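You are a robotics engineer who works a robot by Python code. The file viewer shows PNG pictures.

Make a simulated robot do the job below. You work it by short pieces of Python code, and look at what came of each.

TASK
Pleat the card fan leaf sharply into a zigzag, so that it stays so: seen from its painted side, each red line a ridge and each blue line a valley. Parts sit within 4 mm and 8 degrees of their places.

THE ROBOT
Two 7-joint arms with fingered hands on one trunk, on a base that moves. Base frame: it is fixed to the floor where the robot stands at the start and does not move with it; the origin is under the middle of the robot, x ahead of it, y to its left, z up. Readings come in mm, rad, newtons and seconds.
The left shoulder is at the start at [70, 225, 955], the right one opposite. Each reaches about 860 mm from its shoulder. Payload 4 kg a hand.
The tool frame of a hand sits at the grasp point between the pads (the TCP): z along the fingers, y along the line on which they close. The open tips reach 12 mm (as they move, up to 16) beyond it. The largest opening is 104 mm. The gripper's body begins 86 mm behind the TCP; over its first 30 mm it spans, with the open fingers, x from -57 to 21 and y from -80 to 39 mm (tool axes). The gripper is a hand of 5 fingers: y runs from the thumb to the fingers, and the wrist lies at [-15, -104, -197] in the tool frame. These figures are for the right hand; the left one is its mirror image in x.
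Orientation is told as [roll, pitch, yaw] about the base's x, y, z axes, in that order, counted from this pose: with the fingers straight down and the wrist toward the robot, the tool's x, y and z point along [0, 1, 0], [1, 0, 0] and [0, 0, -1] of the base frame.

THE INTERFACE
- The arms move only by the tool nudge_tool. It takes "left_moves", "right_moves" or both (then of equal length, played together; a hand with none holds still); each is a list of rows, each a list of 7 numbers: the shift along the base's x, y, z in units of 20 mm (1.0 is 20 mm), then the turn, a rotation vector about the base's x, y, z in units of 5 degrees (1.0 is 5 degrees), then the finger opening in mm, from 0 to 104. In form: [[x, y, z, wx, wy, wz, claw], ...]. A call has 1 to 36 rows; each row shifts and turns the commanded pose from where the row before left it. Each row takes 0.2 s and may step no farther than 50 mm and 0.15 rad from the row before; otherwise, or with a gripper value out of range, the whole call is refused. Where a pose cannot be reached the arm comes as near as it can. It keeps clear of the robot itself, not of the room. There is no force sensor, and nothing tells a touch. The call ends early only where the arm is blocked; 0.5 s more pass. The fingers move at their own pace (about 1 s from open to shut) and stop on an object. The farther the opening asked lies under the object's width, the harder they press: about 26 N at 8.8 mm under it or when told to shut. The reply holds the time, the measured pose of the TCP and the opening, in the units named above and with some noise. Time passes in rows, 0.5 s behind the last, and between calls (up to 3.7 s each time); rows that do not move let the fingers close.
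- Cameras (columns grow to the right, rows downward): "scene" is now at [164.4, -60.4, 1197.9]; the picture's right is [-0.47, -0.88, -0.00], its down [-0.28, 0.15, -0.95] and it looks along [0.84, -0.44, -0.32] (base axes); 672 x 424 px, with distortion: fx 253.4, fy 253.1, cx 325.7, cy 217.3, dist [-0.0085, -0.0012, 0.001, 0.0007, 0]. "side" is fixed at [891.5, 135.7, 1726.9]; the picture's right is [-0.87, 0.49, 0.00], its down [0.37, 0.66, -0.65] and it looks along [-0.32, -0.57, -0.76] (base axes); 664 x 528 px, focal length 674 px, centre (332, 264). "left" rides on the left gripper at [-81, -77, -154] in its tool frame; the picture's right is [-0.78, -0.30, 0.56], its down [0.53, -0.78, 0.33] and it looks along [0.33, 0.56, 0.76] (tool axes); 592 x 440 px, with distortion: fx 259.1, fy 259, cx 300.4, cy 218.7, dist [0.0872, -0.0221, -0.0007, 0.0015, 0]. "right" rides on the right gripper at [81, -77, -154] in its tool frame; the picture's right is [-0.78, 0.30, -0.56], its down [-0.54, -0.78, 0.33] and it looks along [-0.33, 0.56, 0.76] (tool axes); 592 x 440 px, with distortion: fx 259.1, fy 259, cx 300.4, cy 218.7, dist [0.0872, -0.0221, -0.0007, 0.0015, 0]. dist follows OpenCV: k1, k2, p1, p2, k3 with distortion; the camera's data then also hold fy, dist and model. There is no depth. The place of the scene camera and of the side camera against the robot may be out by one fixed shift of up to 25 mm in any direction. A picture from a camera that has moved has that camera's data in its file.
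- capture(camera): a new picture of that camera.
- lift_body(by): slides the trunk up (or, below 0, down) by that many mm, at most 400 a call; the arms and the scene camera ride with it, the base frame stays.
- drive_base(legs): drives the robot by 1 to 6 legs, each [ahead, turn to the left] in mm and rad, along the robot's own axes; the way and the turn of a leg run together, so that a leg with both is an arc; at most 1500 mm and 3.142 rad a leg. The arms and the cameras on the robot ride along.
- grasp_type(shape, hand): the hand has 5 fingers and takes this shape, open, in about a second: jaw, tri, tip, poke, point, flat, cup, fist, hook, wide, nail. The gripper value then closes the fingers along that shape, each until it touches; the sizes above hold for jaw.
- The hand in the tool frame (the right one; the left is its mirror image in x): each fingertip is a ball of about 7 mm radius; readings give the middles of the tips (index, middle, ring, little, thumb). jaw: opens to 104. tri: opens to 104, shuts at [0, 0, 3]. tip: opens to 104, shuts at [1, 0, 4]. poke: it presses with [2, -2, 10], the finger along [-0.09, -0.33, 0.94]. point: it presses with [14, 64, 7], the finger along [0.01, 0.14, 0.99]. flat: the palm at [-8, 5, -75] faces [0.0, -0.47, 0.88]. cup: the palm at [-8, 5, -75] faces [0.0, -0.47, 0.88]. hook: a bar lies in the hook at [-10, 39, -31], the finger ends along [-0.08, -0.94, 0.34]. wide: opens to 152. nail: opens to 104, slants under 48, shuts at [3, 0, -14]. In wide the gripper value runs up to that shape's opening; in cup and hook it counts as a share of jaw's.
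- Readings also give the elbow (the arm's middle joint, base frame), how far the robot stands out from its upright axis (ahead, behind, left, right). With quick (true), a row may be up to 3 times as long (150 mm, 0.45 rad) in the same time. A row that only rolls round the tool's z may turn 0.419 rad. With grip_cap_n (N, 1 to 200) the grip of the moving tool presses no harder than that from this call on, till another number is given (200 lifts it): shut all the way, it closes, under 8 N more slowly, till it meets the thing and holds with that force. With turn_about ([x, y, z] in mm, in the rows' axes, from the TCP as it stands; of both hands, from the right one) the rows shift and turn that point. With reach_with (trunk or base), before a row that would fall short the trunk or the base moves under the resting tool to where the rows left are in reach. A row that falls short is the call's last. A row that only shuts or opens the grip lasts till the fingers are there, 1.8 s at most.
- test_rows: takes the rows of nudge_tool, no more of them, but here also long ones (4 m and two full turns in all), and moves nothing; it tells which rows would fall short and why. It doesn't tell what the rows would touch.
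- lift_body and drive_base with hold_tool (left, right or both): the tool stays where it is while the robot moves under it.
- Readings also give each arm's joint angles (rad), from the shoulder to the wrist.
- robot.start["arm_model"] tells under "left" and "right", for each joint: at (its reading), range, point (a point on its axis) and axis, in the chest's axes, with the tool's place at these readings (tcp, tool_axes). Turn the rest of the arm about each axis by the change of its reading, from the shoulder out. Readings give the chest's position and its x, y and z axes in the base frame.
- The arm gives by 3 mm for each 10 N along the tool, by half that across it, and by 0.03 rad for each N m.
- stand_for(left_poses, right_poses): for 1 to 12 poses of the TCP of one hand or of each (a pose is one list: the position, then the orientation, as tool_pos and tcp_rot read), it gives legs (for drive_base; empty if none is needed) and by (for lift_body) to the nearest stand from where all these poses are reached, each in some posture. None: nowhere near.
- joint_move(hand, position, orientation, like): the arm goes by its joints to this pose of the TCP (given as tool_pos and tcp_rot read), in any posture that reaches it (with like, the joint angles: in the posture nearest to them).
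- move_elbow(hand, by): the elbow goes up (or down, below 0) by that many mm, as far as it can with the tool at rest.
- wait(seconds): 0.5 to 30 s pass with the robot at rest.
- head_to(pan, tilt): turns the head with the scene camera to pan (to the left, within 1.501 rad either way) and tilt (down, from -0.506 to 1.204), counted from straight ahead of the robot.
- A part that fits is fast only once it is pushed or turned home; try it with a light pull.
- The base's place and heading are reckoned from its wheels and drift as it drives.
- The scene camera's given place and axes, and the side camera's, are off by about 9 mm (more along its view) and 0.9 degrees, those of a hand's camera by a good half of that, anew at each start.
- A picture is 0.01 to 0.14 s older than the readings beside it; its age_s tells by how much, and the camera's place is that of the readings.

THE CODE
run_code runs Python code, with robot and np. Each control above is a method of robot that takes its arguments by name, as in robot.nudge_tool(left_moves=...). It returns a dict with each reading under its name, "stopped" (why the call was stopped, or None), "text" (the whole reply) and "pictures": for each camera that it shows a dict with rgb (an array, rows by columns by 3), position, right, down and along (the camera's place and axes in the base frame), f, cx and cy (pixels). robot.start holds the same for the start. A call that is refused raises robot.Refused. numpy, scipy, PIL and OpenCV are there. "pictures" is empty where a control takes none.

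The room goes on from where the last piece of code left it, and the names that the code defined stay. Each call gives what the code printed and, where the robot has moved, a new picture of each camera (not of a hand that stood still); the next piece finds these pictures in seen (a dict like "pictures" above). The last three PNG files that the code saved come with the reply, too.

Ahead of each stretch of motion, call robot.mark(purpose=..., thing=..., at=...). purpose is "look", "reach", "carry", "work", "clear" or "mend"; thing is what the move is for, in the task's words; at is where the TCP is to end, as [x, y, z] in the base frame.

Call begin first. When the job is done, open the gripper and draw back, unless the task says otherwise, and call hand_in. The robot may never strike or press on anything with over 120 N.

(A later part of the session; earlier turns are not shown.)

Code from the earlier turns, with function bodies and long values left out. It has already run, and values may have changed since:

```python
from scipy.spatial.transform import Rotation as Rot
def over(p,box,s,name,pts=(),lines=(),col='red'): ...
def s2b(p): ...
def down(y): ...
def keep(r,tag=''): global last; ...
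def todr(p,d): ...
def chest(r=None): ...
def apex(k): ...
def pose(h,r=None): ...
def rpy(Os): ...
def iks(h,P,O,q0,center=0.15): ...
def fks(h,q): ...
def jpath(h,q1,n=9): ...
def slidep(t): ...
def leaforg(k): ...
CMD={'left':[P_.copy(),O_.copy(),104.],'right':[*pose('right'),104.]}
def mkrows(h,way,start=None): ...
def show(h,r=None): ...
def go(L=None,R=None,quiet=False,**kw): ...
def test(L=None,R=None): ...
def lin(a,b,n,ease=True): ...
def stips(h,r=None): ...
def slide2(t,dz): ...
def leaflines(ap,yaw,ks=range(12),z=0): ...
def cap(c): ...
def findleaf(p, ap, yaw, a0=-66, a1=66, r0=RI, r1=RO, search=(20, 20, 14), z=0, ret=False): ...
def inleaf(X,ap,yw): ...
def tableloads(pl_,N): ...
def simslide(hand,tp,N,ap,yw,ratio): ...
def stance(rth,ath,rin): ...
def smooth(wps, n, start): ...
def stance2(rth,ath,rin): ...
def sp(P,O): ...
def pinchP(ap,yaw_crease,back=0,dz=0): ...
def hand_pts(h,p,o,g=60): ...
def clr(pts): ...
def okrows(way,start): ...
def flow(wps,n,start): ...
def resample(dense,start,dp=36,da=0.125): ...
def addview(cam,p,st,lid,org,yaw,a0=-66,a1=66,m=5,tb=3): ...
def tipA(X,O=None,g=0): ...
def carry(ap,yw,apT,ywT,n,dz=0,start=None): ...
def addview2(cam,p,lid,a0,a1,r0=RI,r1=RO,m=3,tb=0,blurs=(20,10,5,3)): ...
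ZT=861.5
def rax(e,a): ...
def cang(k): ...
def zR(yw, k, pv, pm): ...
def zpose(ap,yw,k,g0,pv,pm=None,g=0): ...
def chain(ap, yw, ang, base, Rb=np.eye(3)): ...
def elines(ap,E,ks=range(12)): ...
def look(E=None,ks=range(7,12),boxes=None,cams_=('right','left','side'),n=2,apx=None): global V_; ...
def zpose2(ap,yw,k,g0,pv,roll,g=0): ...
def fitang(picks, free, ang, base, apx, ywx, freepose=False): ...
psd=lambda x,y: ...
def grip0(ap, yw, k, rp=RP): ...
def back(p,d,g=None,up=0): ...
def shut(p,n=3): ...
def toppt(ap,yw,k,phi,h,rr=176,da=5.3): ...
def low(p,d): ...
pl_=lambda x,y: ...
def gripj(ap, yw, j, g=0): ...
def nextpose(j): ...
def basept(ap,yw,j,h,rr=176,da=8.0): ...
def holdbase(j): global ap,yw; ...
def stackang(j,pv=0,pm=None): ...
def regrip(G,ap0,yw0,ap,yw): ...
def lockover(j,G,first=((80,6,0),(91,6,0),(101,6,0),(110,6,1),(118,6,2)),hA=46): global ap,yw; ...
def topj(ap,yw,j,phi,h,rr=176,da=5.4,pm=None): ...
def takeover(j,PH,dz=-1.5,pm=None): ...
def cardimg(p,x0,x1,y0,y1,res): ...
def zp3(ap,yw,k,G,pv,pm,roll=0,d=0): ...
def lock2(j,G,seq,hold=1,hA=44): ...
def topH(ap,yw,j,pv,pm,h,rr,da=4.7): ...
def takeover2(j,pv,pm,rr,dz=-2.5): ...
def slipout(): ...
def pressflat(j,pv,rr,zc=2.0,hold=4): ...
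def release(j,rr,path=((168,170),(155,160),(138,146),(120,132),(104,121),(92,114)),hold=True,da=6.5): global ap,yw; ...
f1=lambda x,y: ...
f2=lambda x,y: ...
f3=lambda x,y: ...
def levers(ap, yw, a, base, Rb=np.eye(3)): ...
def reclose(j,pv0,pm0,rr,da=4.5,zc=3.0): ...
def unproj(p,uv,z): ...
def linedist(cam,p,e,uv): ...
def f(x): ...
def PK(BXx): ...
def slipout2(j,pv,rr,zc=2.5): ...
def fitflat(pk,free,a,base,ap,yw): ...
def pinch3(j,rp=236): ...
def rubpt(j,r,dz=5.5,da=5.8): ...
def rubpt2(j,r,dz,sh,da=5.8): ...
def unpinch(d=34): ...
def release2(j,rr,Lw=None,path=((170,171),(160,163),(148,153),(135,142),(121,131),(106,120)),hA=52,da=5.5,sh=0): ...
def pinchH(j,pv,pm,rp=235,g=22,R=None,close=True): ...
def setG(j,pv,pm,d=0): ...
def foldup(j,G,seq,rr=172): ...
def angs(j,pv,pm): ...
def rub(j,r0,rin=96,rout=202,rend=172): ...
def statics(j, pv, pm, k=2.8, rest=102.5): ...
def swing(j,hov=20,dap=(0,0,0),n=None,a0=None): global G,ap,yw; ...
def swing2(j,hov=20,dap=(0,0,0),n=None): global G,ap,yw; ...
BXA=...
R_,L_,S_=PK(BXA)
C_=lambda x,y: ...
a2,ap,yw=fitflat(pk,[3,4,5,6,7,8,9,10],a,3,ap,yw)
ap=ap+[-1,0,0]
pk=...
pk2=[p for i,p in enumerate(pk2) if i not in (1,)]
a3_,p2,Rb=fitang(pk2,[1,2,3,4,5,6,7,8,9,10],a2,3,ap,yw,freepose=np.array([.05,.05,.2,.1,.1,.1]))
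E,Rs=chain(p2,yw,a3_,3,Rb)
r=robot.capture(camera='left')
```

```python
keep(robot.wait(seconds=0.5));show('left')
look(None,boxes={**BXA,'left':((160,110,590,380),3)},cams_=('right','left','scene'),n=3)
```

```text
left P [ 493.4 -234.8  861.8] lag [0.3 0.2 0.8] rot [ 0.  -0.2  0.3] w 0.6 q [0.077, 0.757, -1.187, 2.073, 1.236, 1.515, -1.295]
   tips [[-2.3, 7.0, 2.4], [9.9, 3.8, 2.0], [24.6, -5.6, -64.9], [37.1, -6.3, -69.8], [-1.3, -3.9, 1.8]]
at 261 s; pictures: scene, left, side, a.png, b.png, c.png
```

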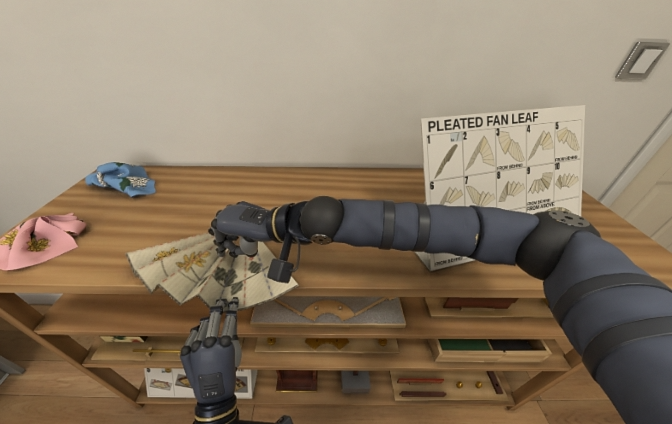

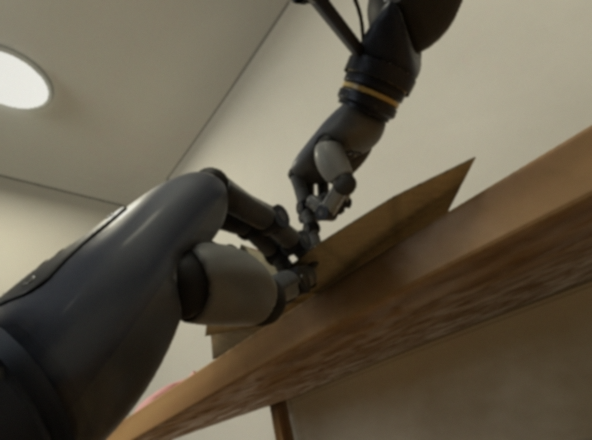

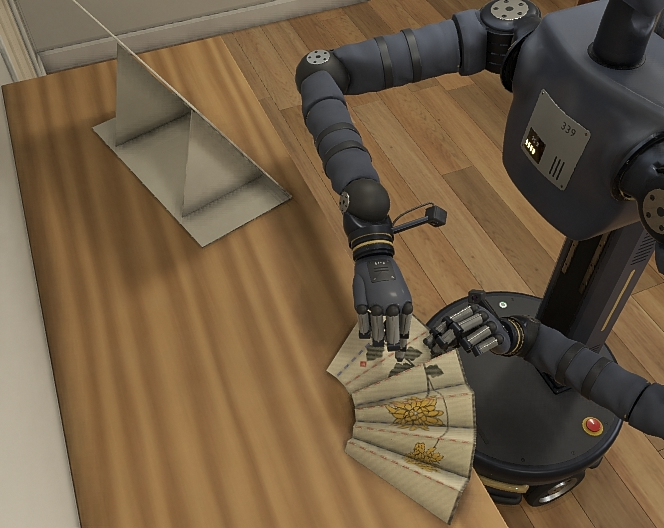

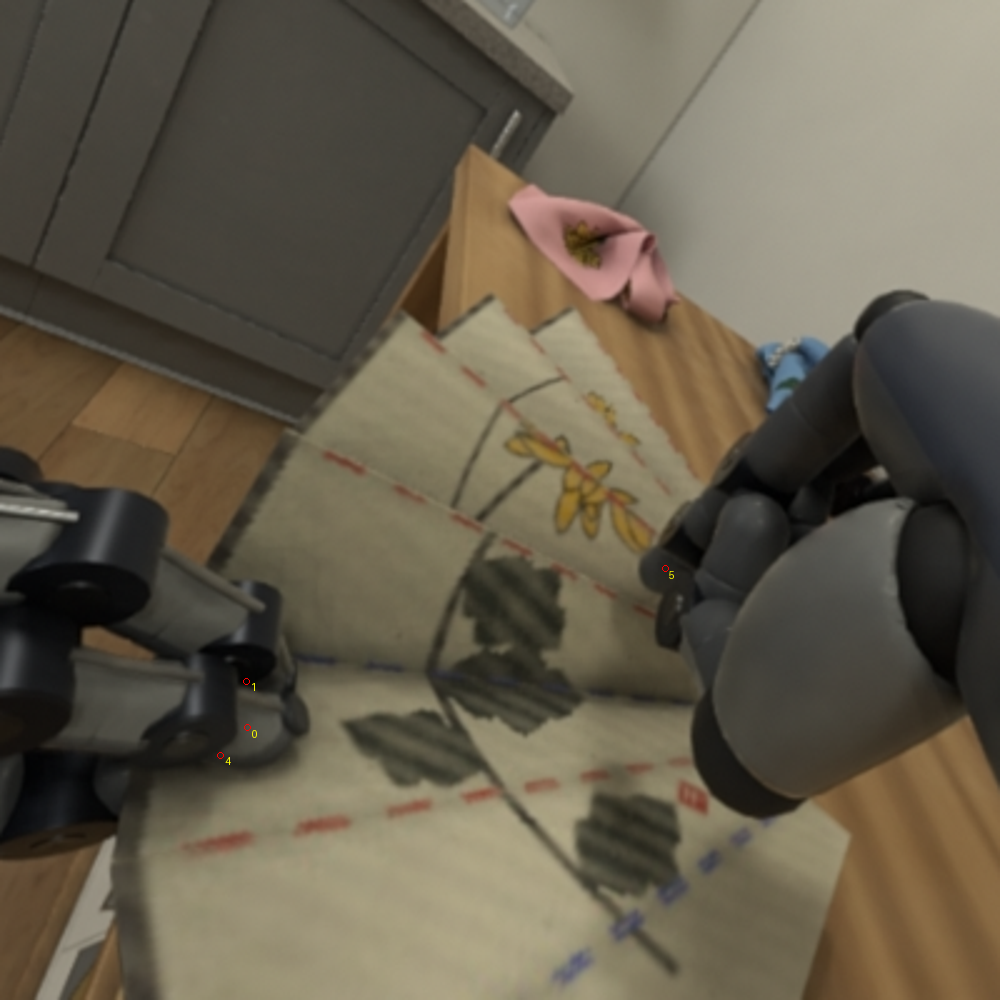

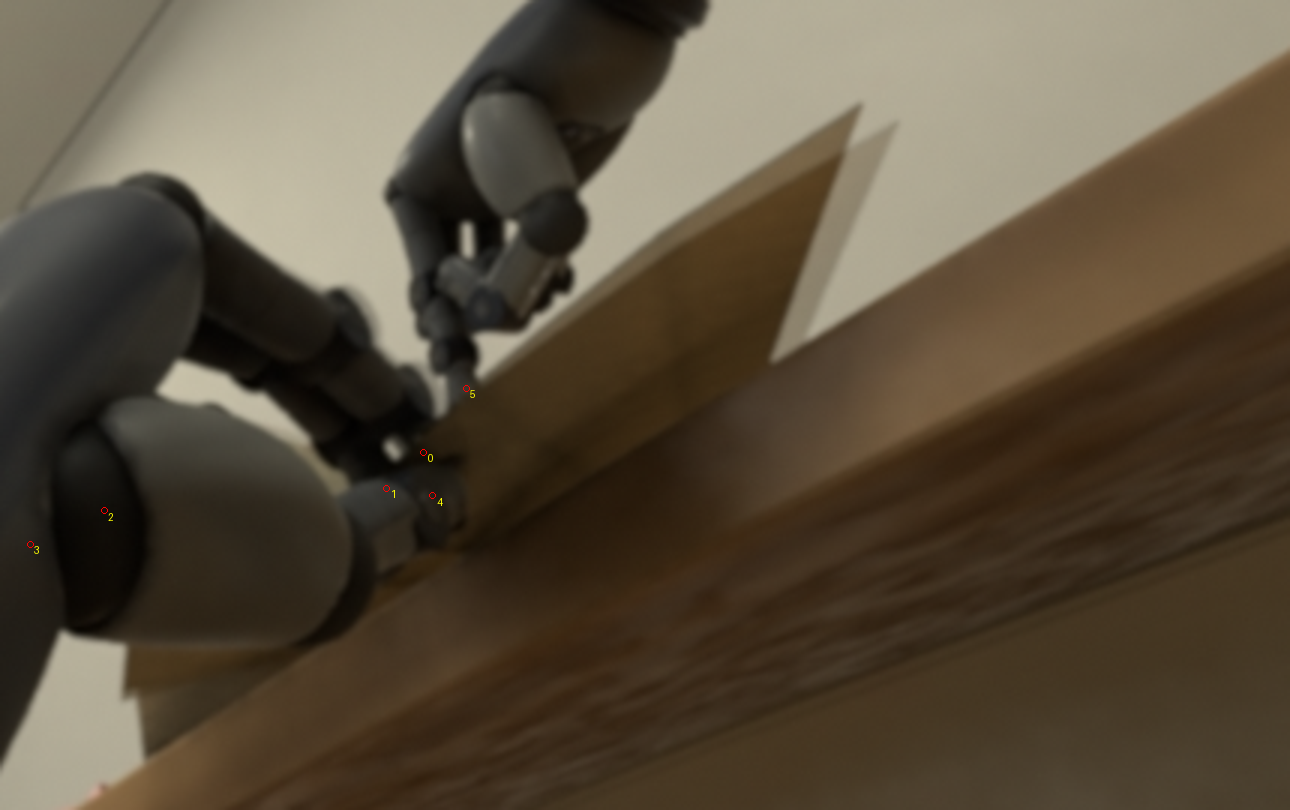

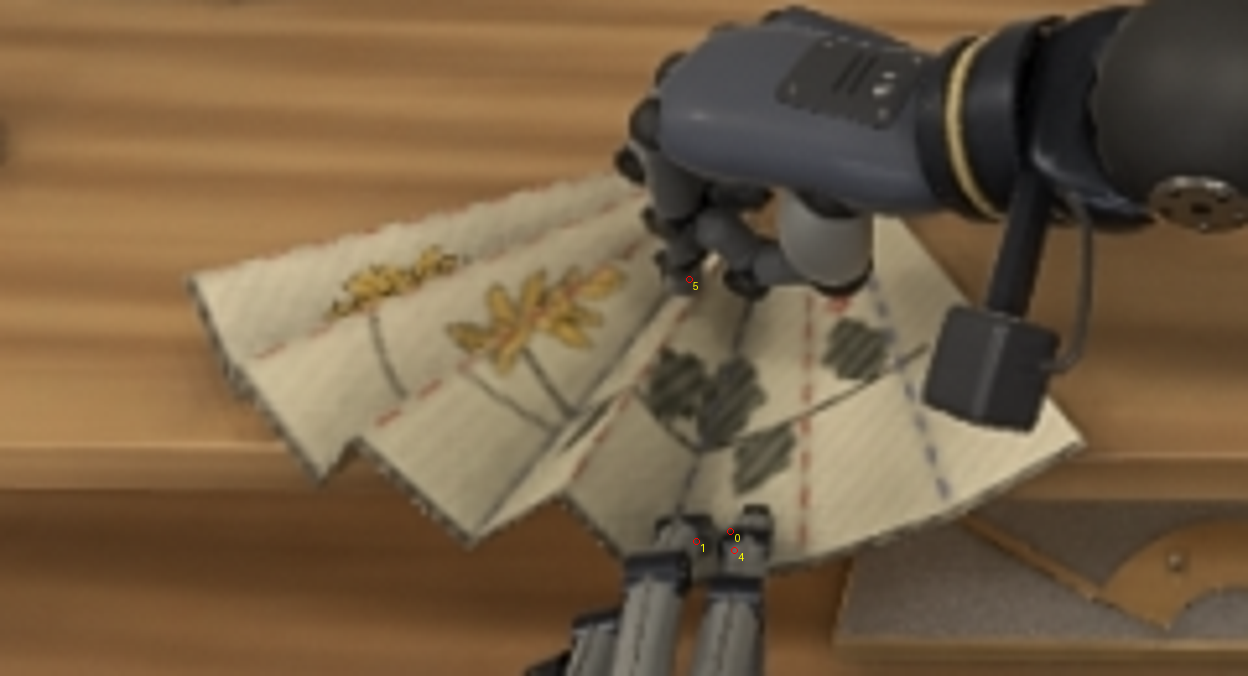

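```python
robot.mark(purpose="mend",thing="grip on the fan leaf",at=s2b(CMD['left'][0]).round(0).tolist())
c=CMD['left'];go(L=[(c[0],c[1],0)]*2,grip_cap_n=10)
A_=[cap('left')['rgb'].astype(float) for i in range(4)];print([round(np.abs(A_[i]-A_[0])[130:330,300:500].mean(),2) for i in range(1,4)])
look(None,boxes={**BXA,'left':((160,110,590,380),3)},cams_=('right','left','side'),n=2)
```

```text
left P [ 493.5 -234.3  861.3] lag [0.5 0.7 0.3] rot [-0.1 -0.2  0.1] w 0.0 q [0.077, 0.757, -1.187, 2.072, 1.236, 1.517, -1.295]
   tips [[-8.5, 6.8, 4.6], [9.3, 5.2, 3.7], [24.8, -4.6, -65.7], [37.1, -6.3, -69.8], [0.0, -5.1, 2.4]]
["left joints allow a turn about the tool's z of: [1.571, -2.443]"]
[np.float64(9.24), np.float64(4.06), np.float64(8.88)]
at 261 s; pictures: scene, left, side, a.png, b.png, c.png
```

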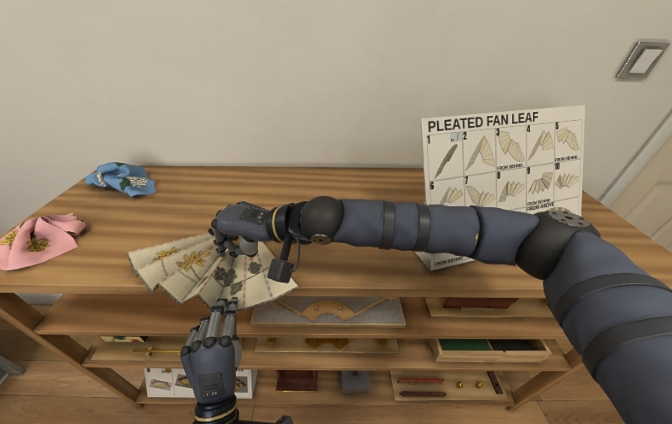

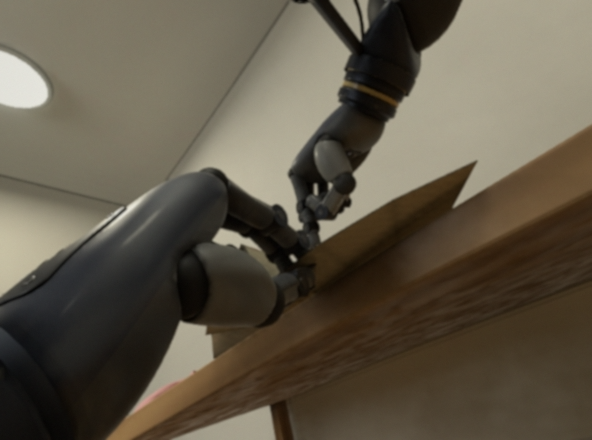

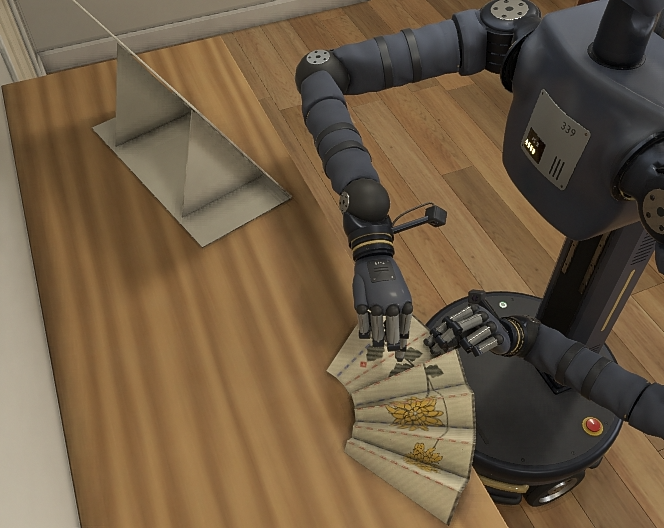

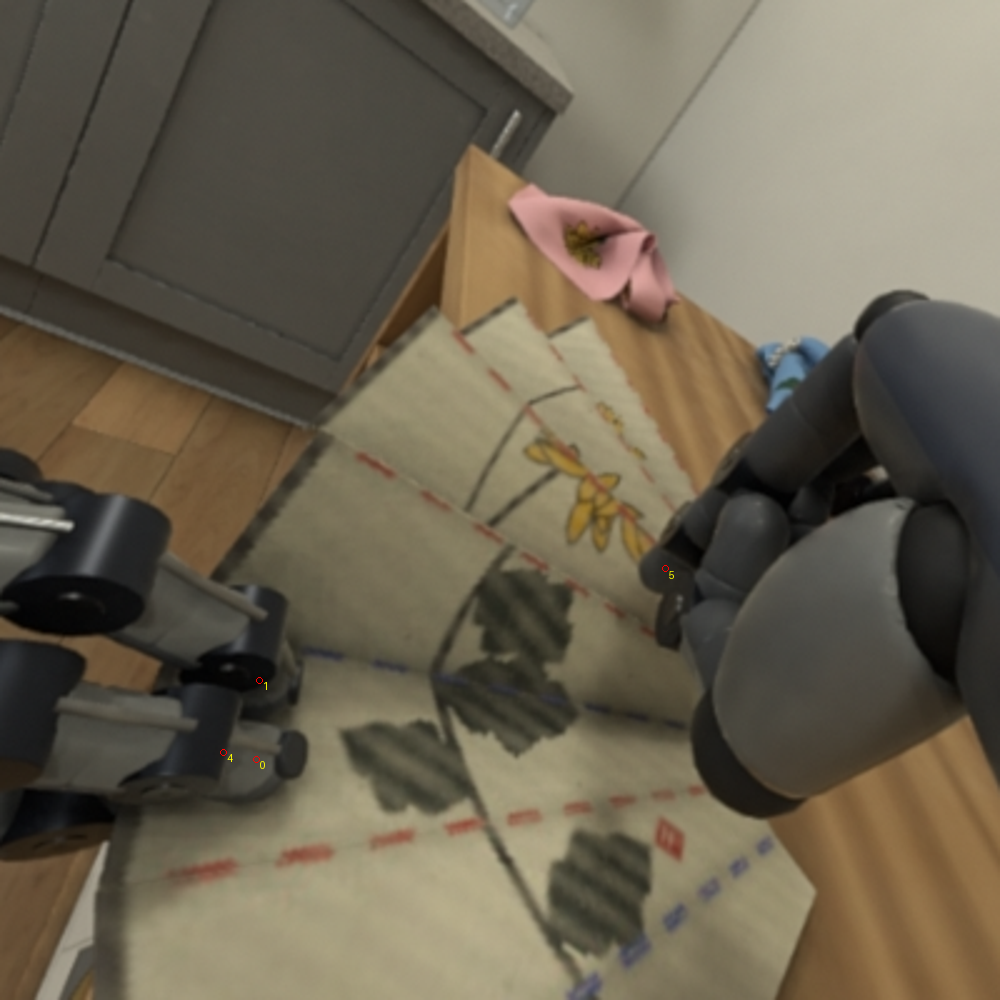

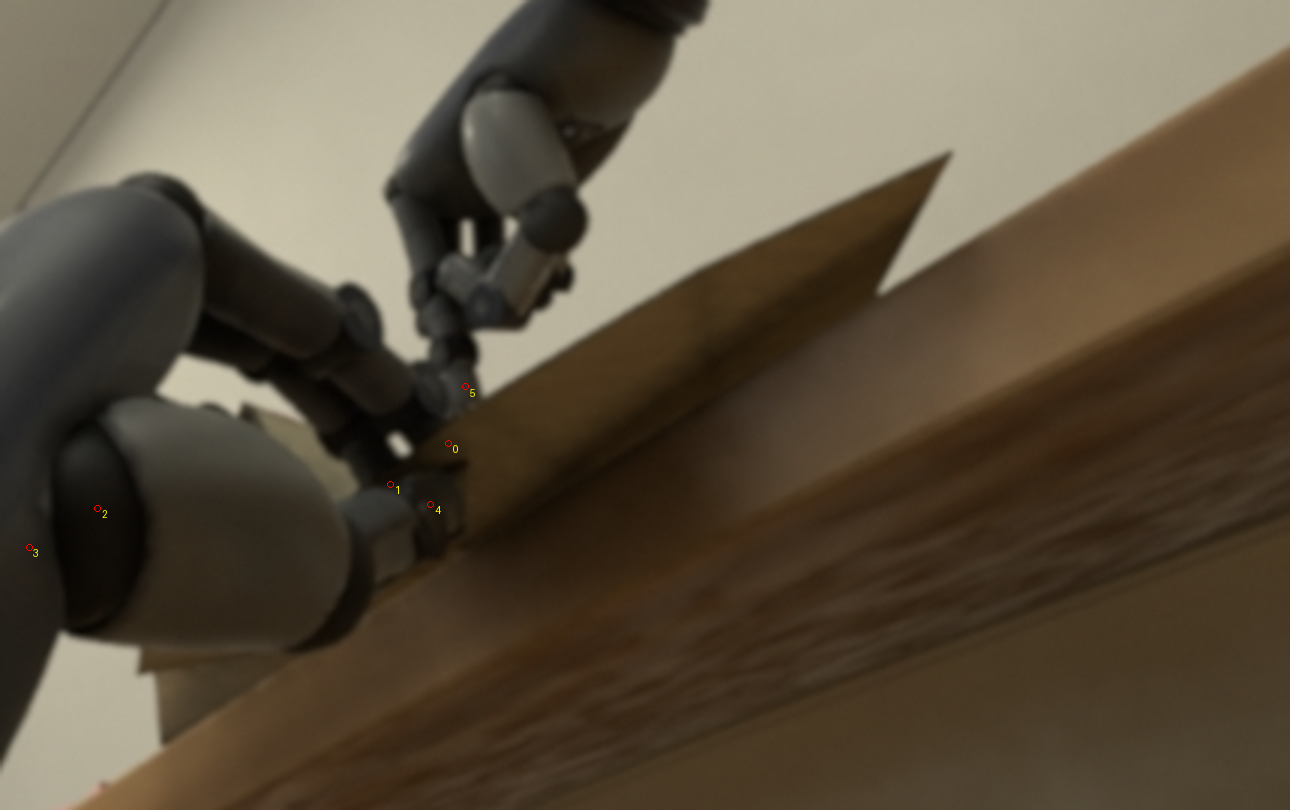

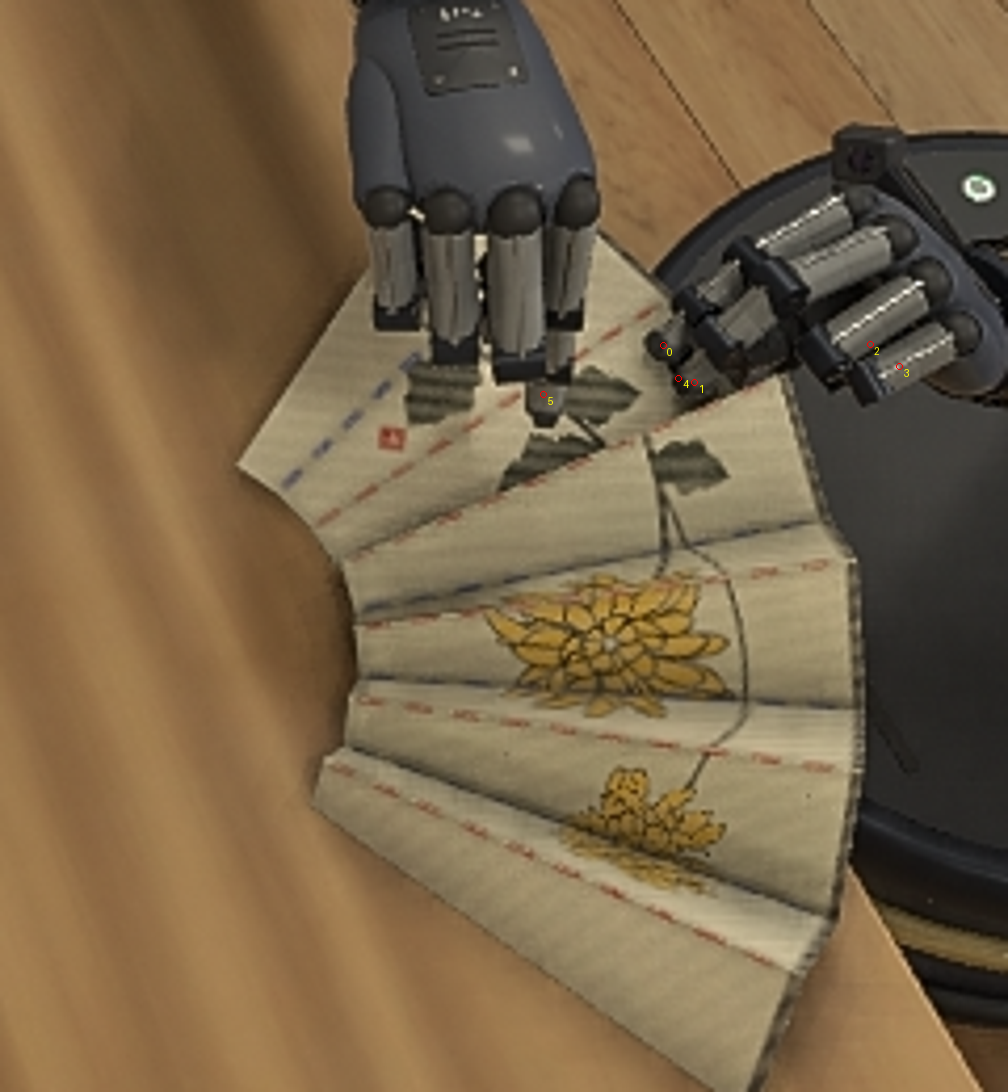

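```python
pk=[(V_['right'],2,250,R_(98,890)),(V_['right'],0,85,R_(817,891)),(V_['right'],4,250,R_(319,429)),(V_['right'],6,250,R_(435,305)),(V_['right'],8,250,R_(513,297)),(V_['right'],10,250,R_(589,316)),
(V_['side'],0,85,S_(237,465)),(V_['side'],4,250,S_(785,375)),(V_['side'],5,250,S_(828,521)),(V_['side'],6,250,S_(858,558)),(V_['side'],8,250,S_(863,771)),(V_['side'],7,250,S_(864,709)),(V_['side'],9,250,S_(839,923)),(V_['side'],10,250,S_(804,979)),(V_['side'],11,85,S_(311,805)),(V_['side'],11,250,(451,524.5)),
(V_['left'],0,250,L_(953,150)),(V_['left'],1,250,L_(700,269))]
a3_,p2,Rb=fitang(pk,[3,4,5,6,7,8,9,10],a2,3,ap,yw,freepose=np.array([.05,.05,.5,.1,.1,.1]));print(p2,np.degrees(Rot.from_matrix(Rb).as_rotvec()))
E,Rs=chain(p2,yw,a3_,3,Rb);print((E[:,2]*250).round(0))
B_=[cap('side')['rgb'].astype(float) for i in range(4)];print([round(np.abs(B_[i]-B_[0])[360:520,330:480].mean(),2) for i in range(1,4)],[round(np.abs(B_[i]-B_[0])[360:520,130:280].mean(),2) for i in range(1,4)])
```

```text
angles [  76.6 -107.9   86.2  -98.9   95.   -93.5   98.  -106.5    0.8   -5.4
   -1.7   -5.2   -0.3   -1.3] res [-0.5 -0.8  0.7 -0.3 -0.2 -0.  -0.3 -0.4 -0.2 -0.5 -0.6 -0.7 -0.8  1.1
 -0.4 -0.1 -0.1  0.3 -1.   0.3 -0.5  0.  -0.4 -0.  -0.5  0.1 -0.3  0.2
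  0.2  0.5 -1.  -0.6  0.1  0.3  0.8 -0.6]
[ 728.74706125 -209.07891342  859.77970628] [-5.2107734  -0.26926373 -1.30528008]
[13.  8.  4. -1. 48. 17. 55. 14. 48.  7. 43. -4.]
[np.float64(0.8), np.float64(0.81), np.float64(0.8)] [np.float64(0.8), np.float64(0.8), np.float64(0.79)]
at 261 s; pictures: none, as the robot has not moved
```

```python
ap=np.r_[p2[:2],ZT];yw=yw-1.3
G=setG(4,0,0)
swing2(4,hov=26,dap=(1,0,0))
a=a3_.copy();E,Rs=chain(ap,yw,a,1)
BXB={'side':((280,300,500,528),4.5),'right':((60,40,420,440),2.7),'left':((160,110,590,380),3),'scene':((90,200,330,330),5.2)}
look(E,range(0,12),boxes=BXB,cams_=('right','left','side'))
```

```text
G [[237.1  36.1  -0.5]] [[238.   36.1  -0.5]] [ 0.   1.3 -0. ]
left P [ 508.6 -134.5  861.1] lag [0.7 0.4 0.1] rot [-0.  -0.2 -0.3] w 0.0 q [0.131, 1.227, -1.18, 1.993, 1.218, 1.471, -0.576]
   tips [[-8.0, 6.9, 3.7], [9.4, 5.3, 4.0], [24.8, -4.6, -65.7], [37.1, -6.3, -69.8], [0.0, -5.1, 2.4]]
right P [ 568.4 -231.7  891.1] lag [0.7 0.7 1.1] rot [ 0.1 -0.  -0.1] w 0.0 q [1.361, 0.349, -1.588, 1.763, 1.038, -0.314, 0.344]
   tips [[3.3, -2.6, 1.7], [-8.9, -4.0, -46.4], [-24.0, -7.1, -54.7], [-37.3, -8.5, -61.3], [5.8, -3.3, -41.0]]
["left joints allow a turn about the tool's z of: [2.269, -1.92]", "right joints allow a turn about the tool's z of: [2.094, 0.0]"]
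at 263 s; pictures: scene, right, left, side, a.png, b.png, c.png
```

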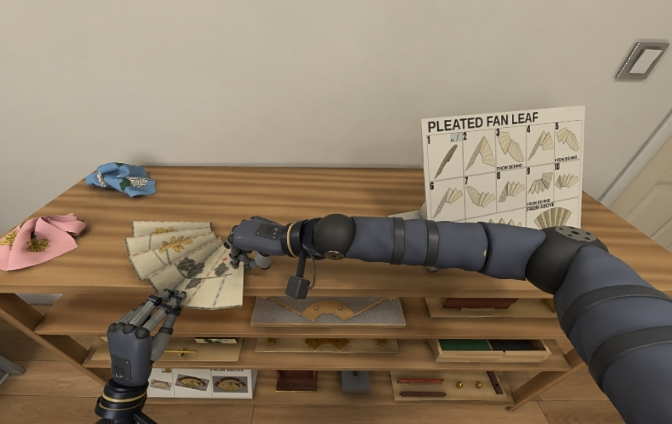

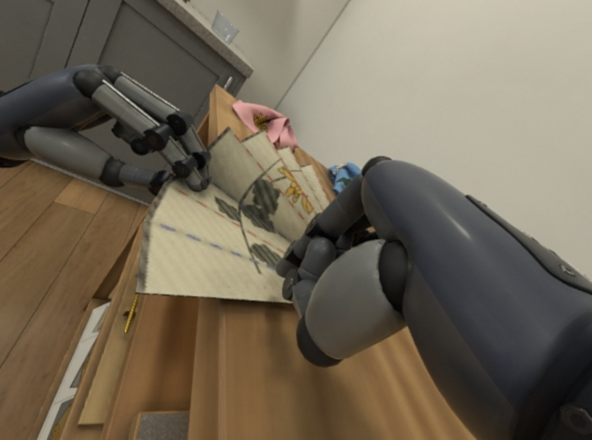

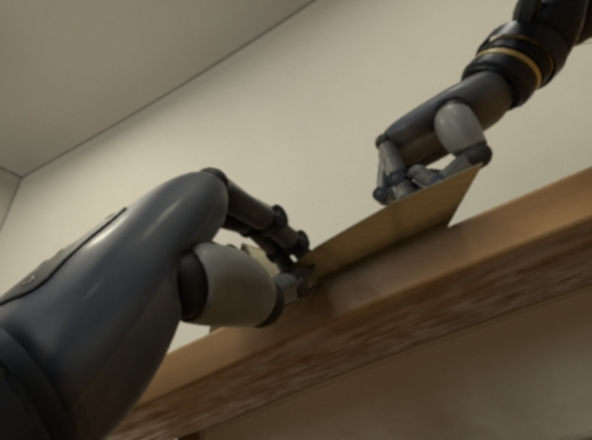

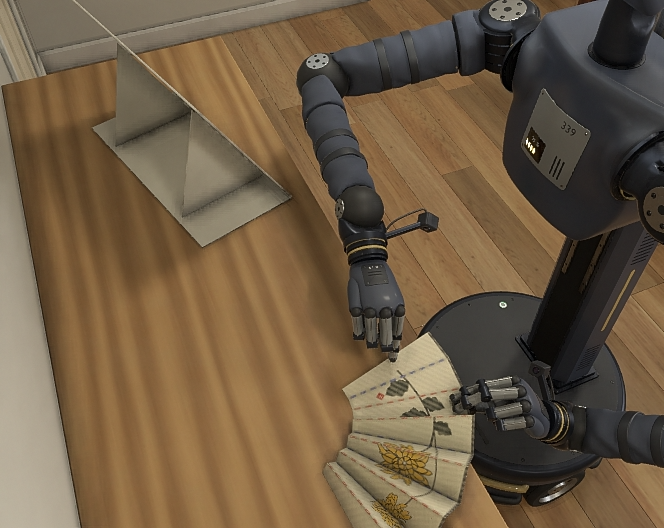

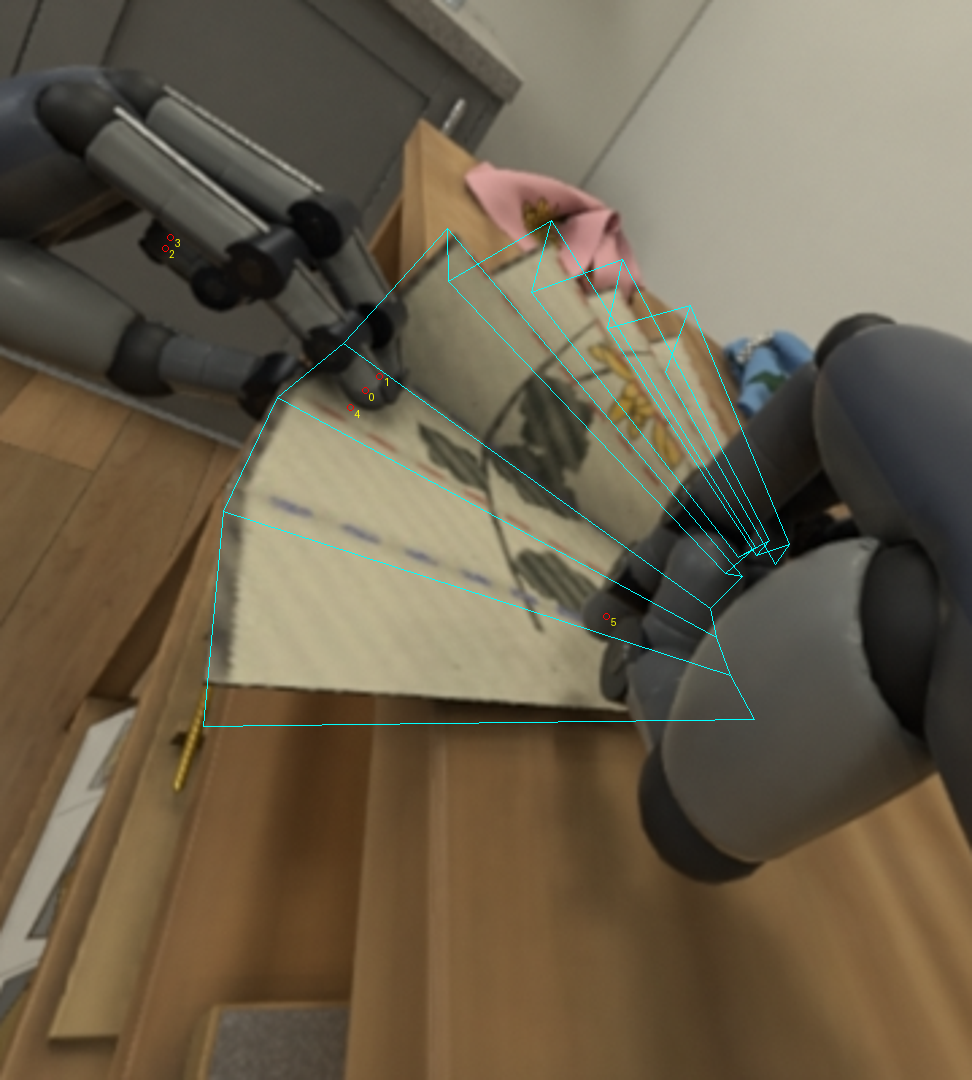

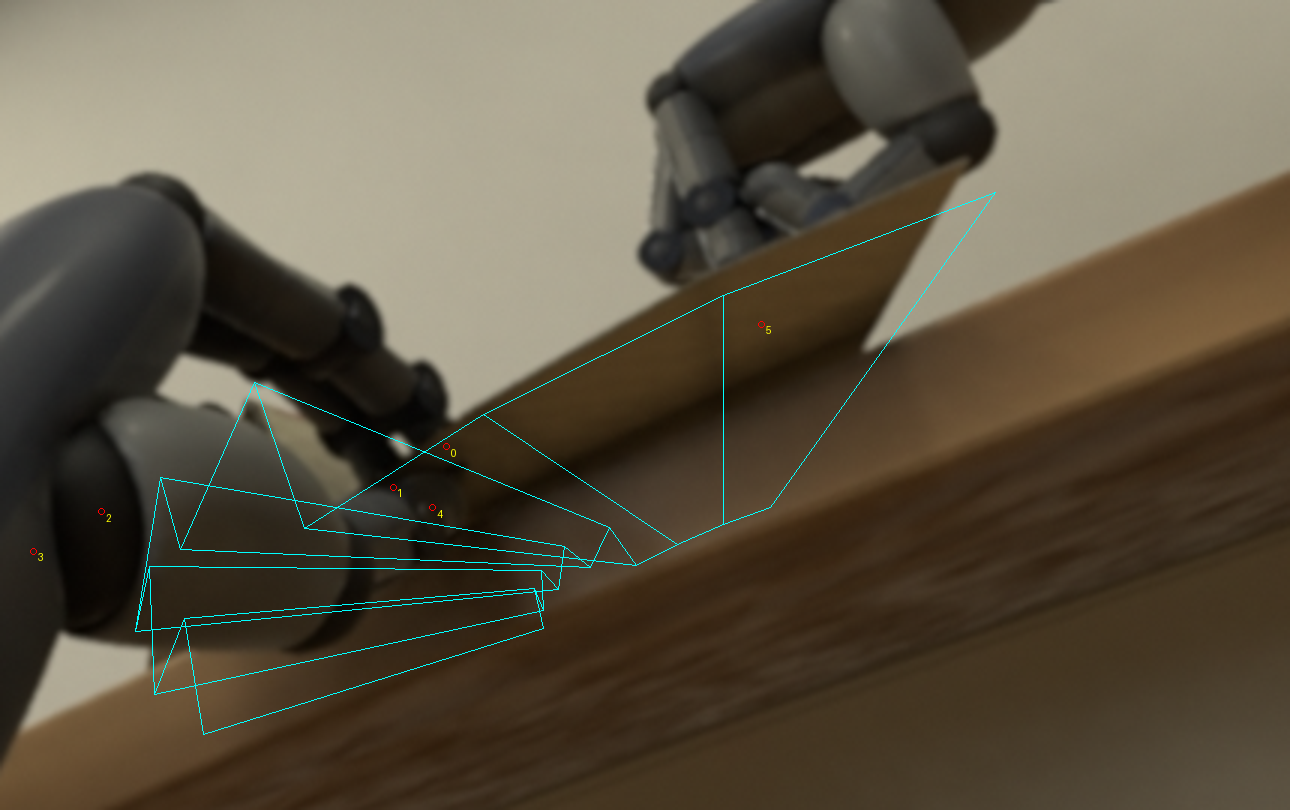

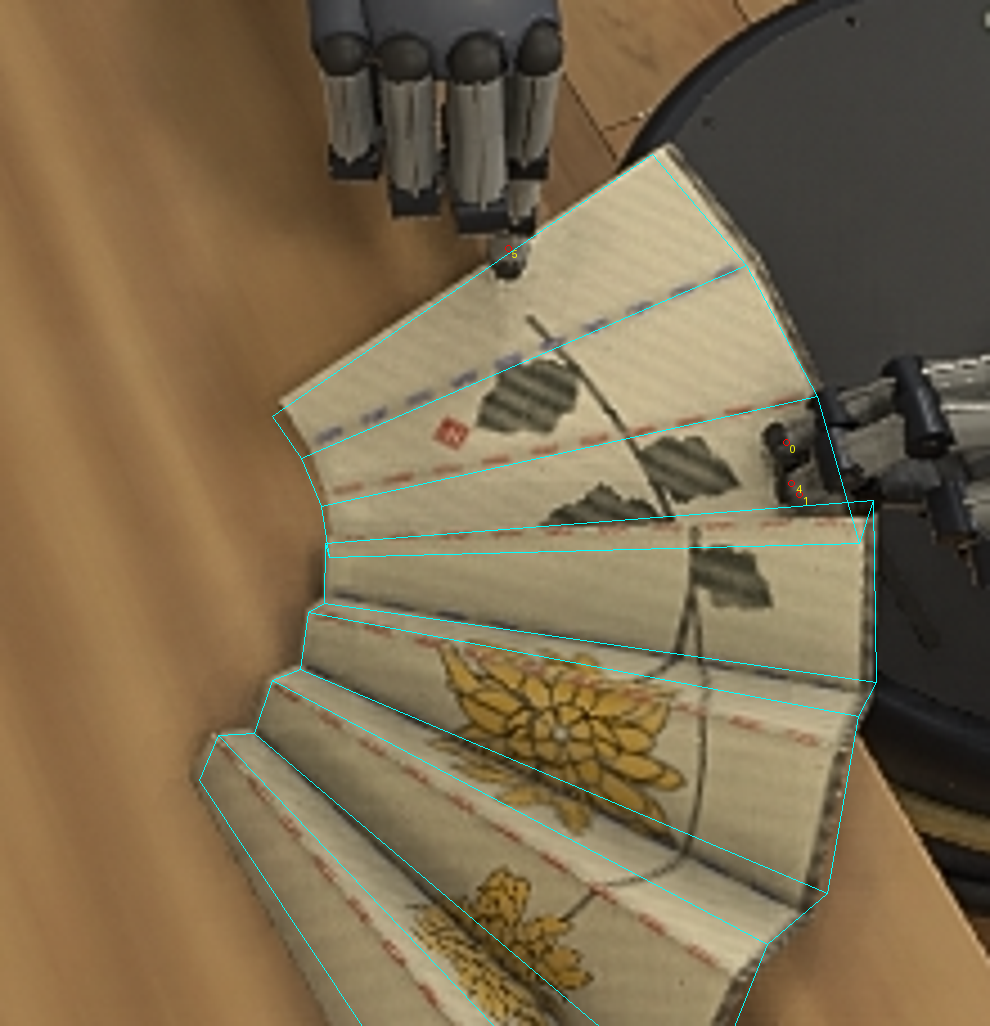

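```python
import inspect
names=['setG','foldup','lock2','takeover2','slipout2','pinch3','rub','release2','unpinch','pinchH','swing2','carry','statics','chain','levers','look','fitang','fitflat','PK','c2','go','test','flow','lin','back','tipA','grip0','zpose','inleaf','stips','cang','s2b','b2s']
j=4
a,E=statics(j,0,0,k=2.1);print(a.round(0))
E,Rs=chain(ap,yw,a,1)
print(BXB)
look(E,range(0,12),BXB,('right','side','left'))
print(CMD['left'][0],CMD['right'][0],inleaf(stips('left'),ap,yw).round(1),inleaf(stips('right'),ap,yw)[0].round(1))
```

```text
[   0.    0.    0.   83. -120.   92. -108.  100. -102.  104. -101.]
{'side': ((280, 300, 500, 528), 4.5), 'right': ((60, 40, 420, 440), 2.7), 'left': ((160, 110, 590, 380), 3), 'scene': ((90, 200, 330, 330), 5.2)}
[ 507.97050116 -134.91932789  861.        ] [ 567.7443553  -232.42504663  890.0160117 ] [[232.9  37.9   6.5]
 [233.   33.6   4.9]
 [303.7  31.5  -5.2]
 [309.2  29.3  -6.9]
 [234.2  35.9  -5.5]] [174.1  62.6  26.8]
at 263 s; pictures: a.png, b.png, c.png
```

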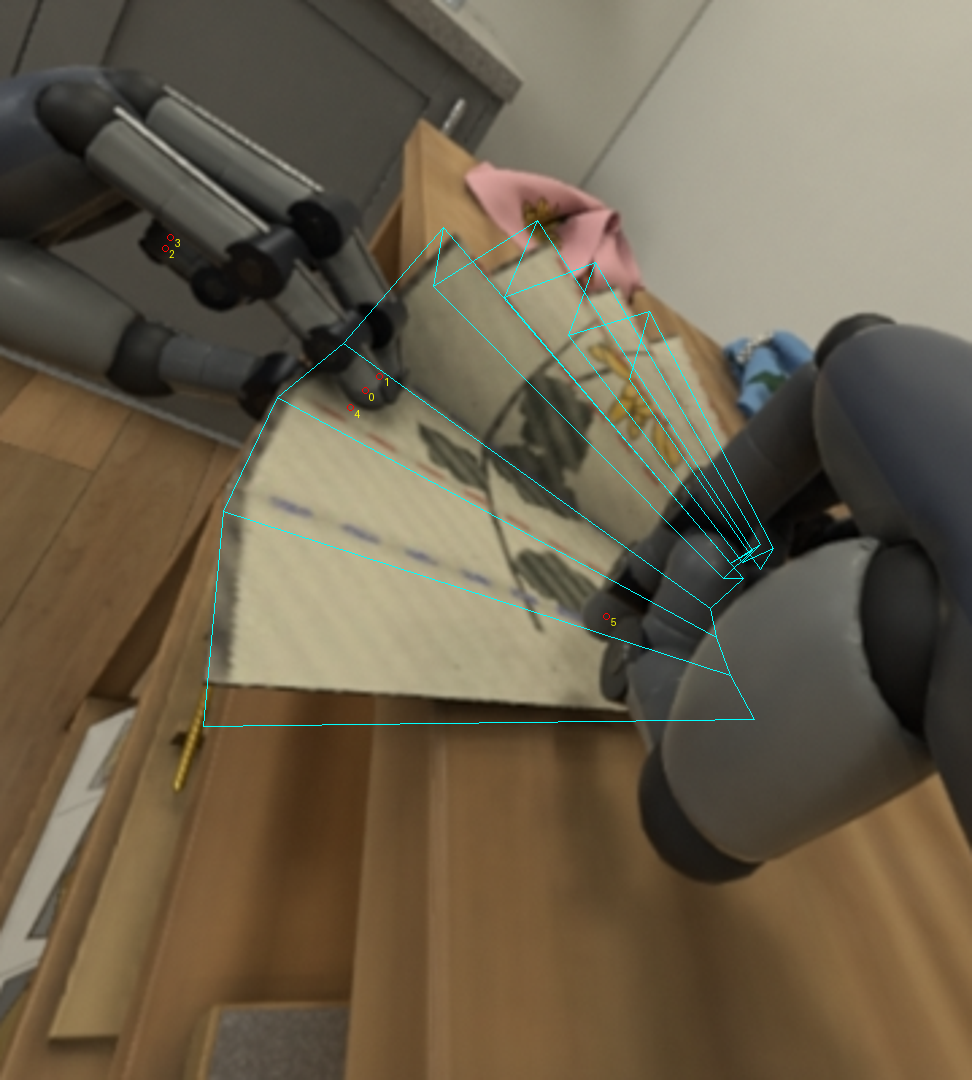

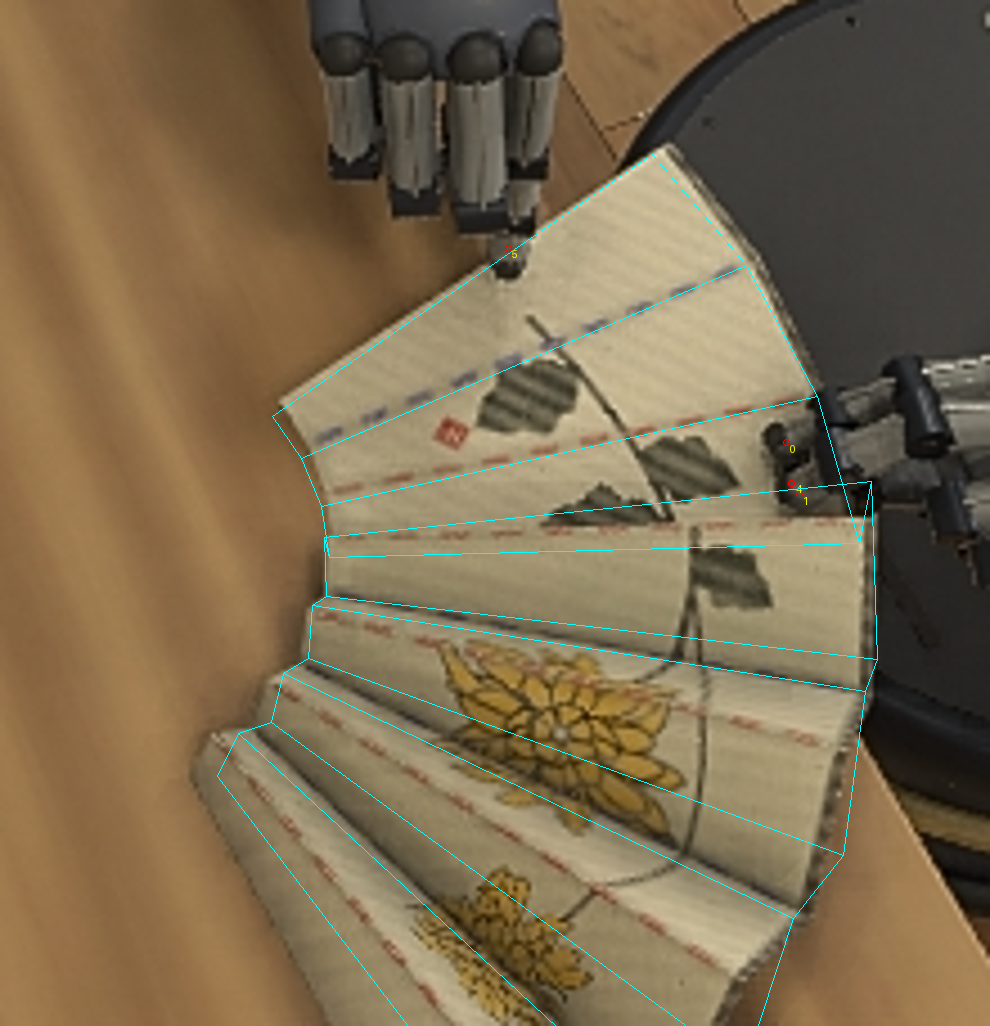

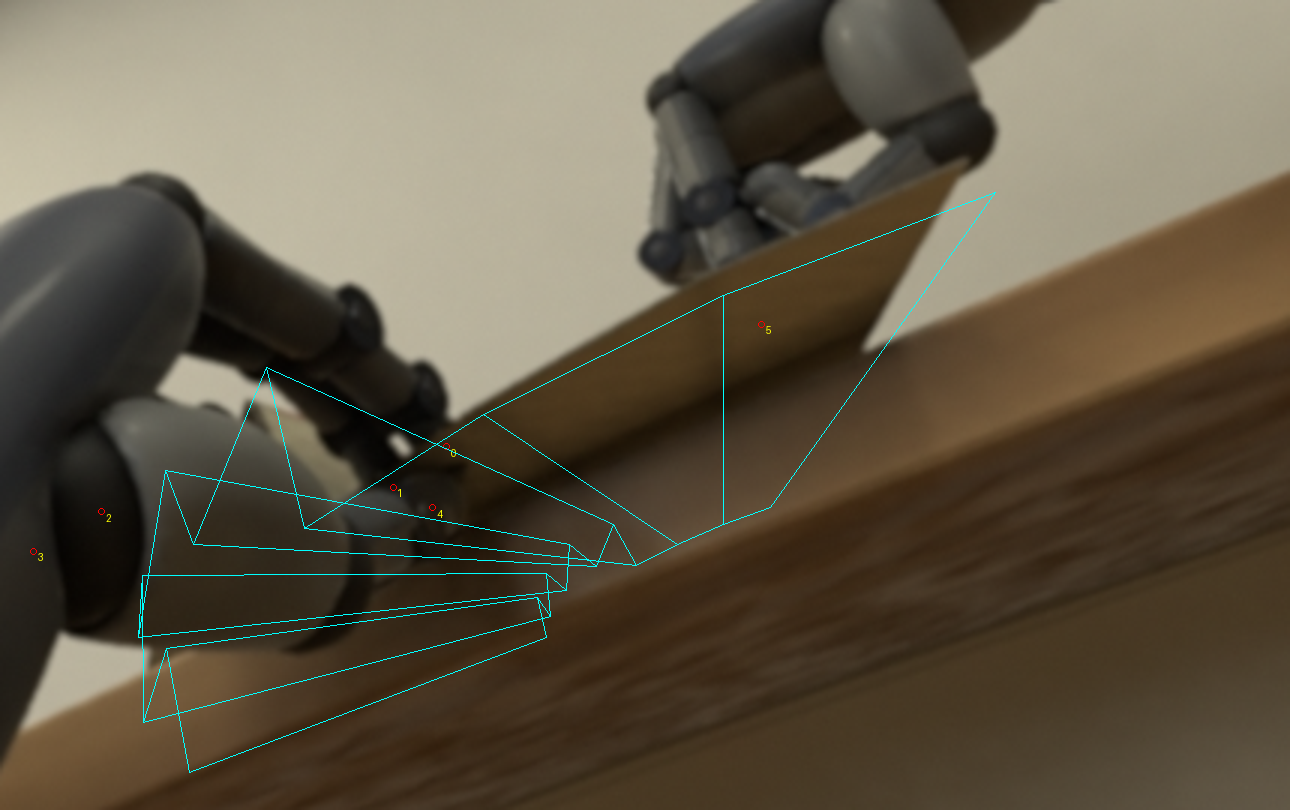

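```python
R_,L_,S_=PK(BXB)
pk=[(V_['right'],0,250,R_(203,683)),(V_['right'],1,250,R_(228,488)),(V_['right'],4,250,R_(452,235)),(V_['right'],6,250,R_(556,245)),(V_['right'],8,250,R_(617,290)),(V_['right'],10,250,R_(682,337)),
    (V_['side'],0,85,S_(279,403)),(V_['side'],0,250,S_(671,143)),(V_['side'],4,250,S_(877,515)),(V_['left'],0,250,L_(971,157)),(V_['side'],10,85,S_(213,731)),(V_['side'],8,85,S_(277,672)),(V_['side'],6,85,S_(315,603)),(V_['side'],4,85,S_(325,537))]
a0=np.array([0,0,0,78,-108,88,-100,95,-96,98,-104.])
a2,p2,Rb=fitang(pk,[3,4,5,6,7,8,9],a0,1,ap,yw,freepose=np.array([.05,.05,1,.1,.1,.1]))
print(a2.round(0),p2.round(1),np.degrees(Rot.from_matrix(Rb).as_rotvec()).round(1))
E,Rs=chain(p2,yw,a2,1,Rb)
print((p2+250*E).round(0))
look(E,range(0,12),BXB,('right','side','left'),apx=p2)
```

```text
angles [  76.2 -104.5   76.   -96.8  100.1  -95.    98.6   -1.8   -6.9    0.
   -3.     1.1   -1.9] res [-0.6  0.6 -1.2 -0.5 -0.1 -0.2 -0.5 -0.8 -0.5 -0.8 -0.3 -0.4 -1.2 -1.
 -1.1 -0.4 -1.6  0.3 -2.6 -0.  -1.5  0.2 -3.3  1.4 -3.5  2.2 -0.9 -0.5]
[   0.    0.    0.   76. -104.   76.  -97.  100.  -95.   99. -104.] [ 734.2 -206.9  861.5] [-3.   1.1 -1.9]
[[ 490. -259.  869.]
 [ 484. -207.  866.]
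 [ 490. -155.  864.]
 [ 506. -106.  861.]
 [ 517.  -94.  910.]
 [ 537.  -55.  882.]
 [ 567.  -30.  917.]
 [ 586.   -6.  874.]
 [ 620.   10.  910.]
 [ 647.   27.  868.]
 [ 683.   34.  905.]
 [ 709.   42.  860.]]
at 263 s; pictures: a.png, b.png, c.png
```

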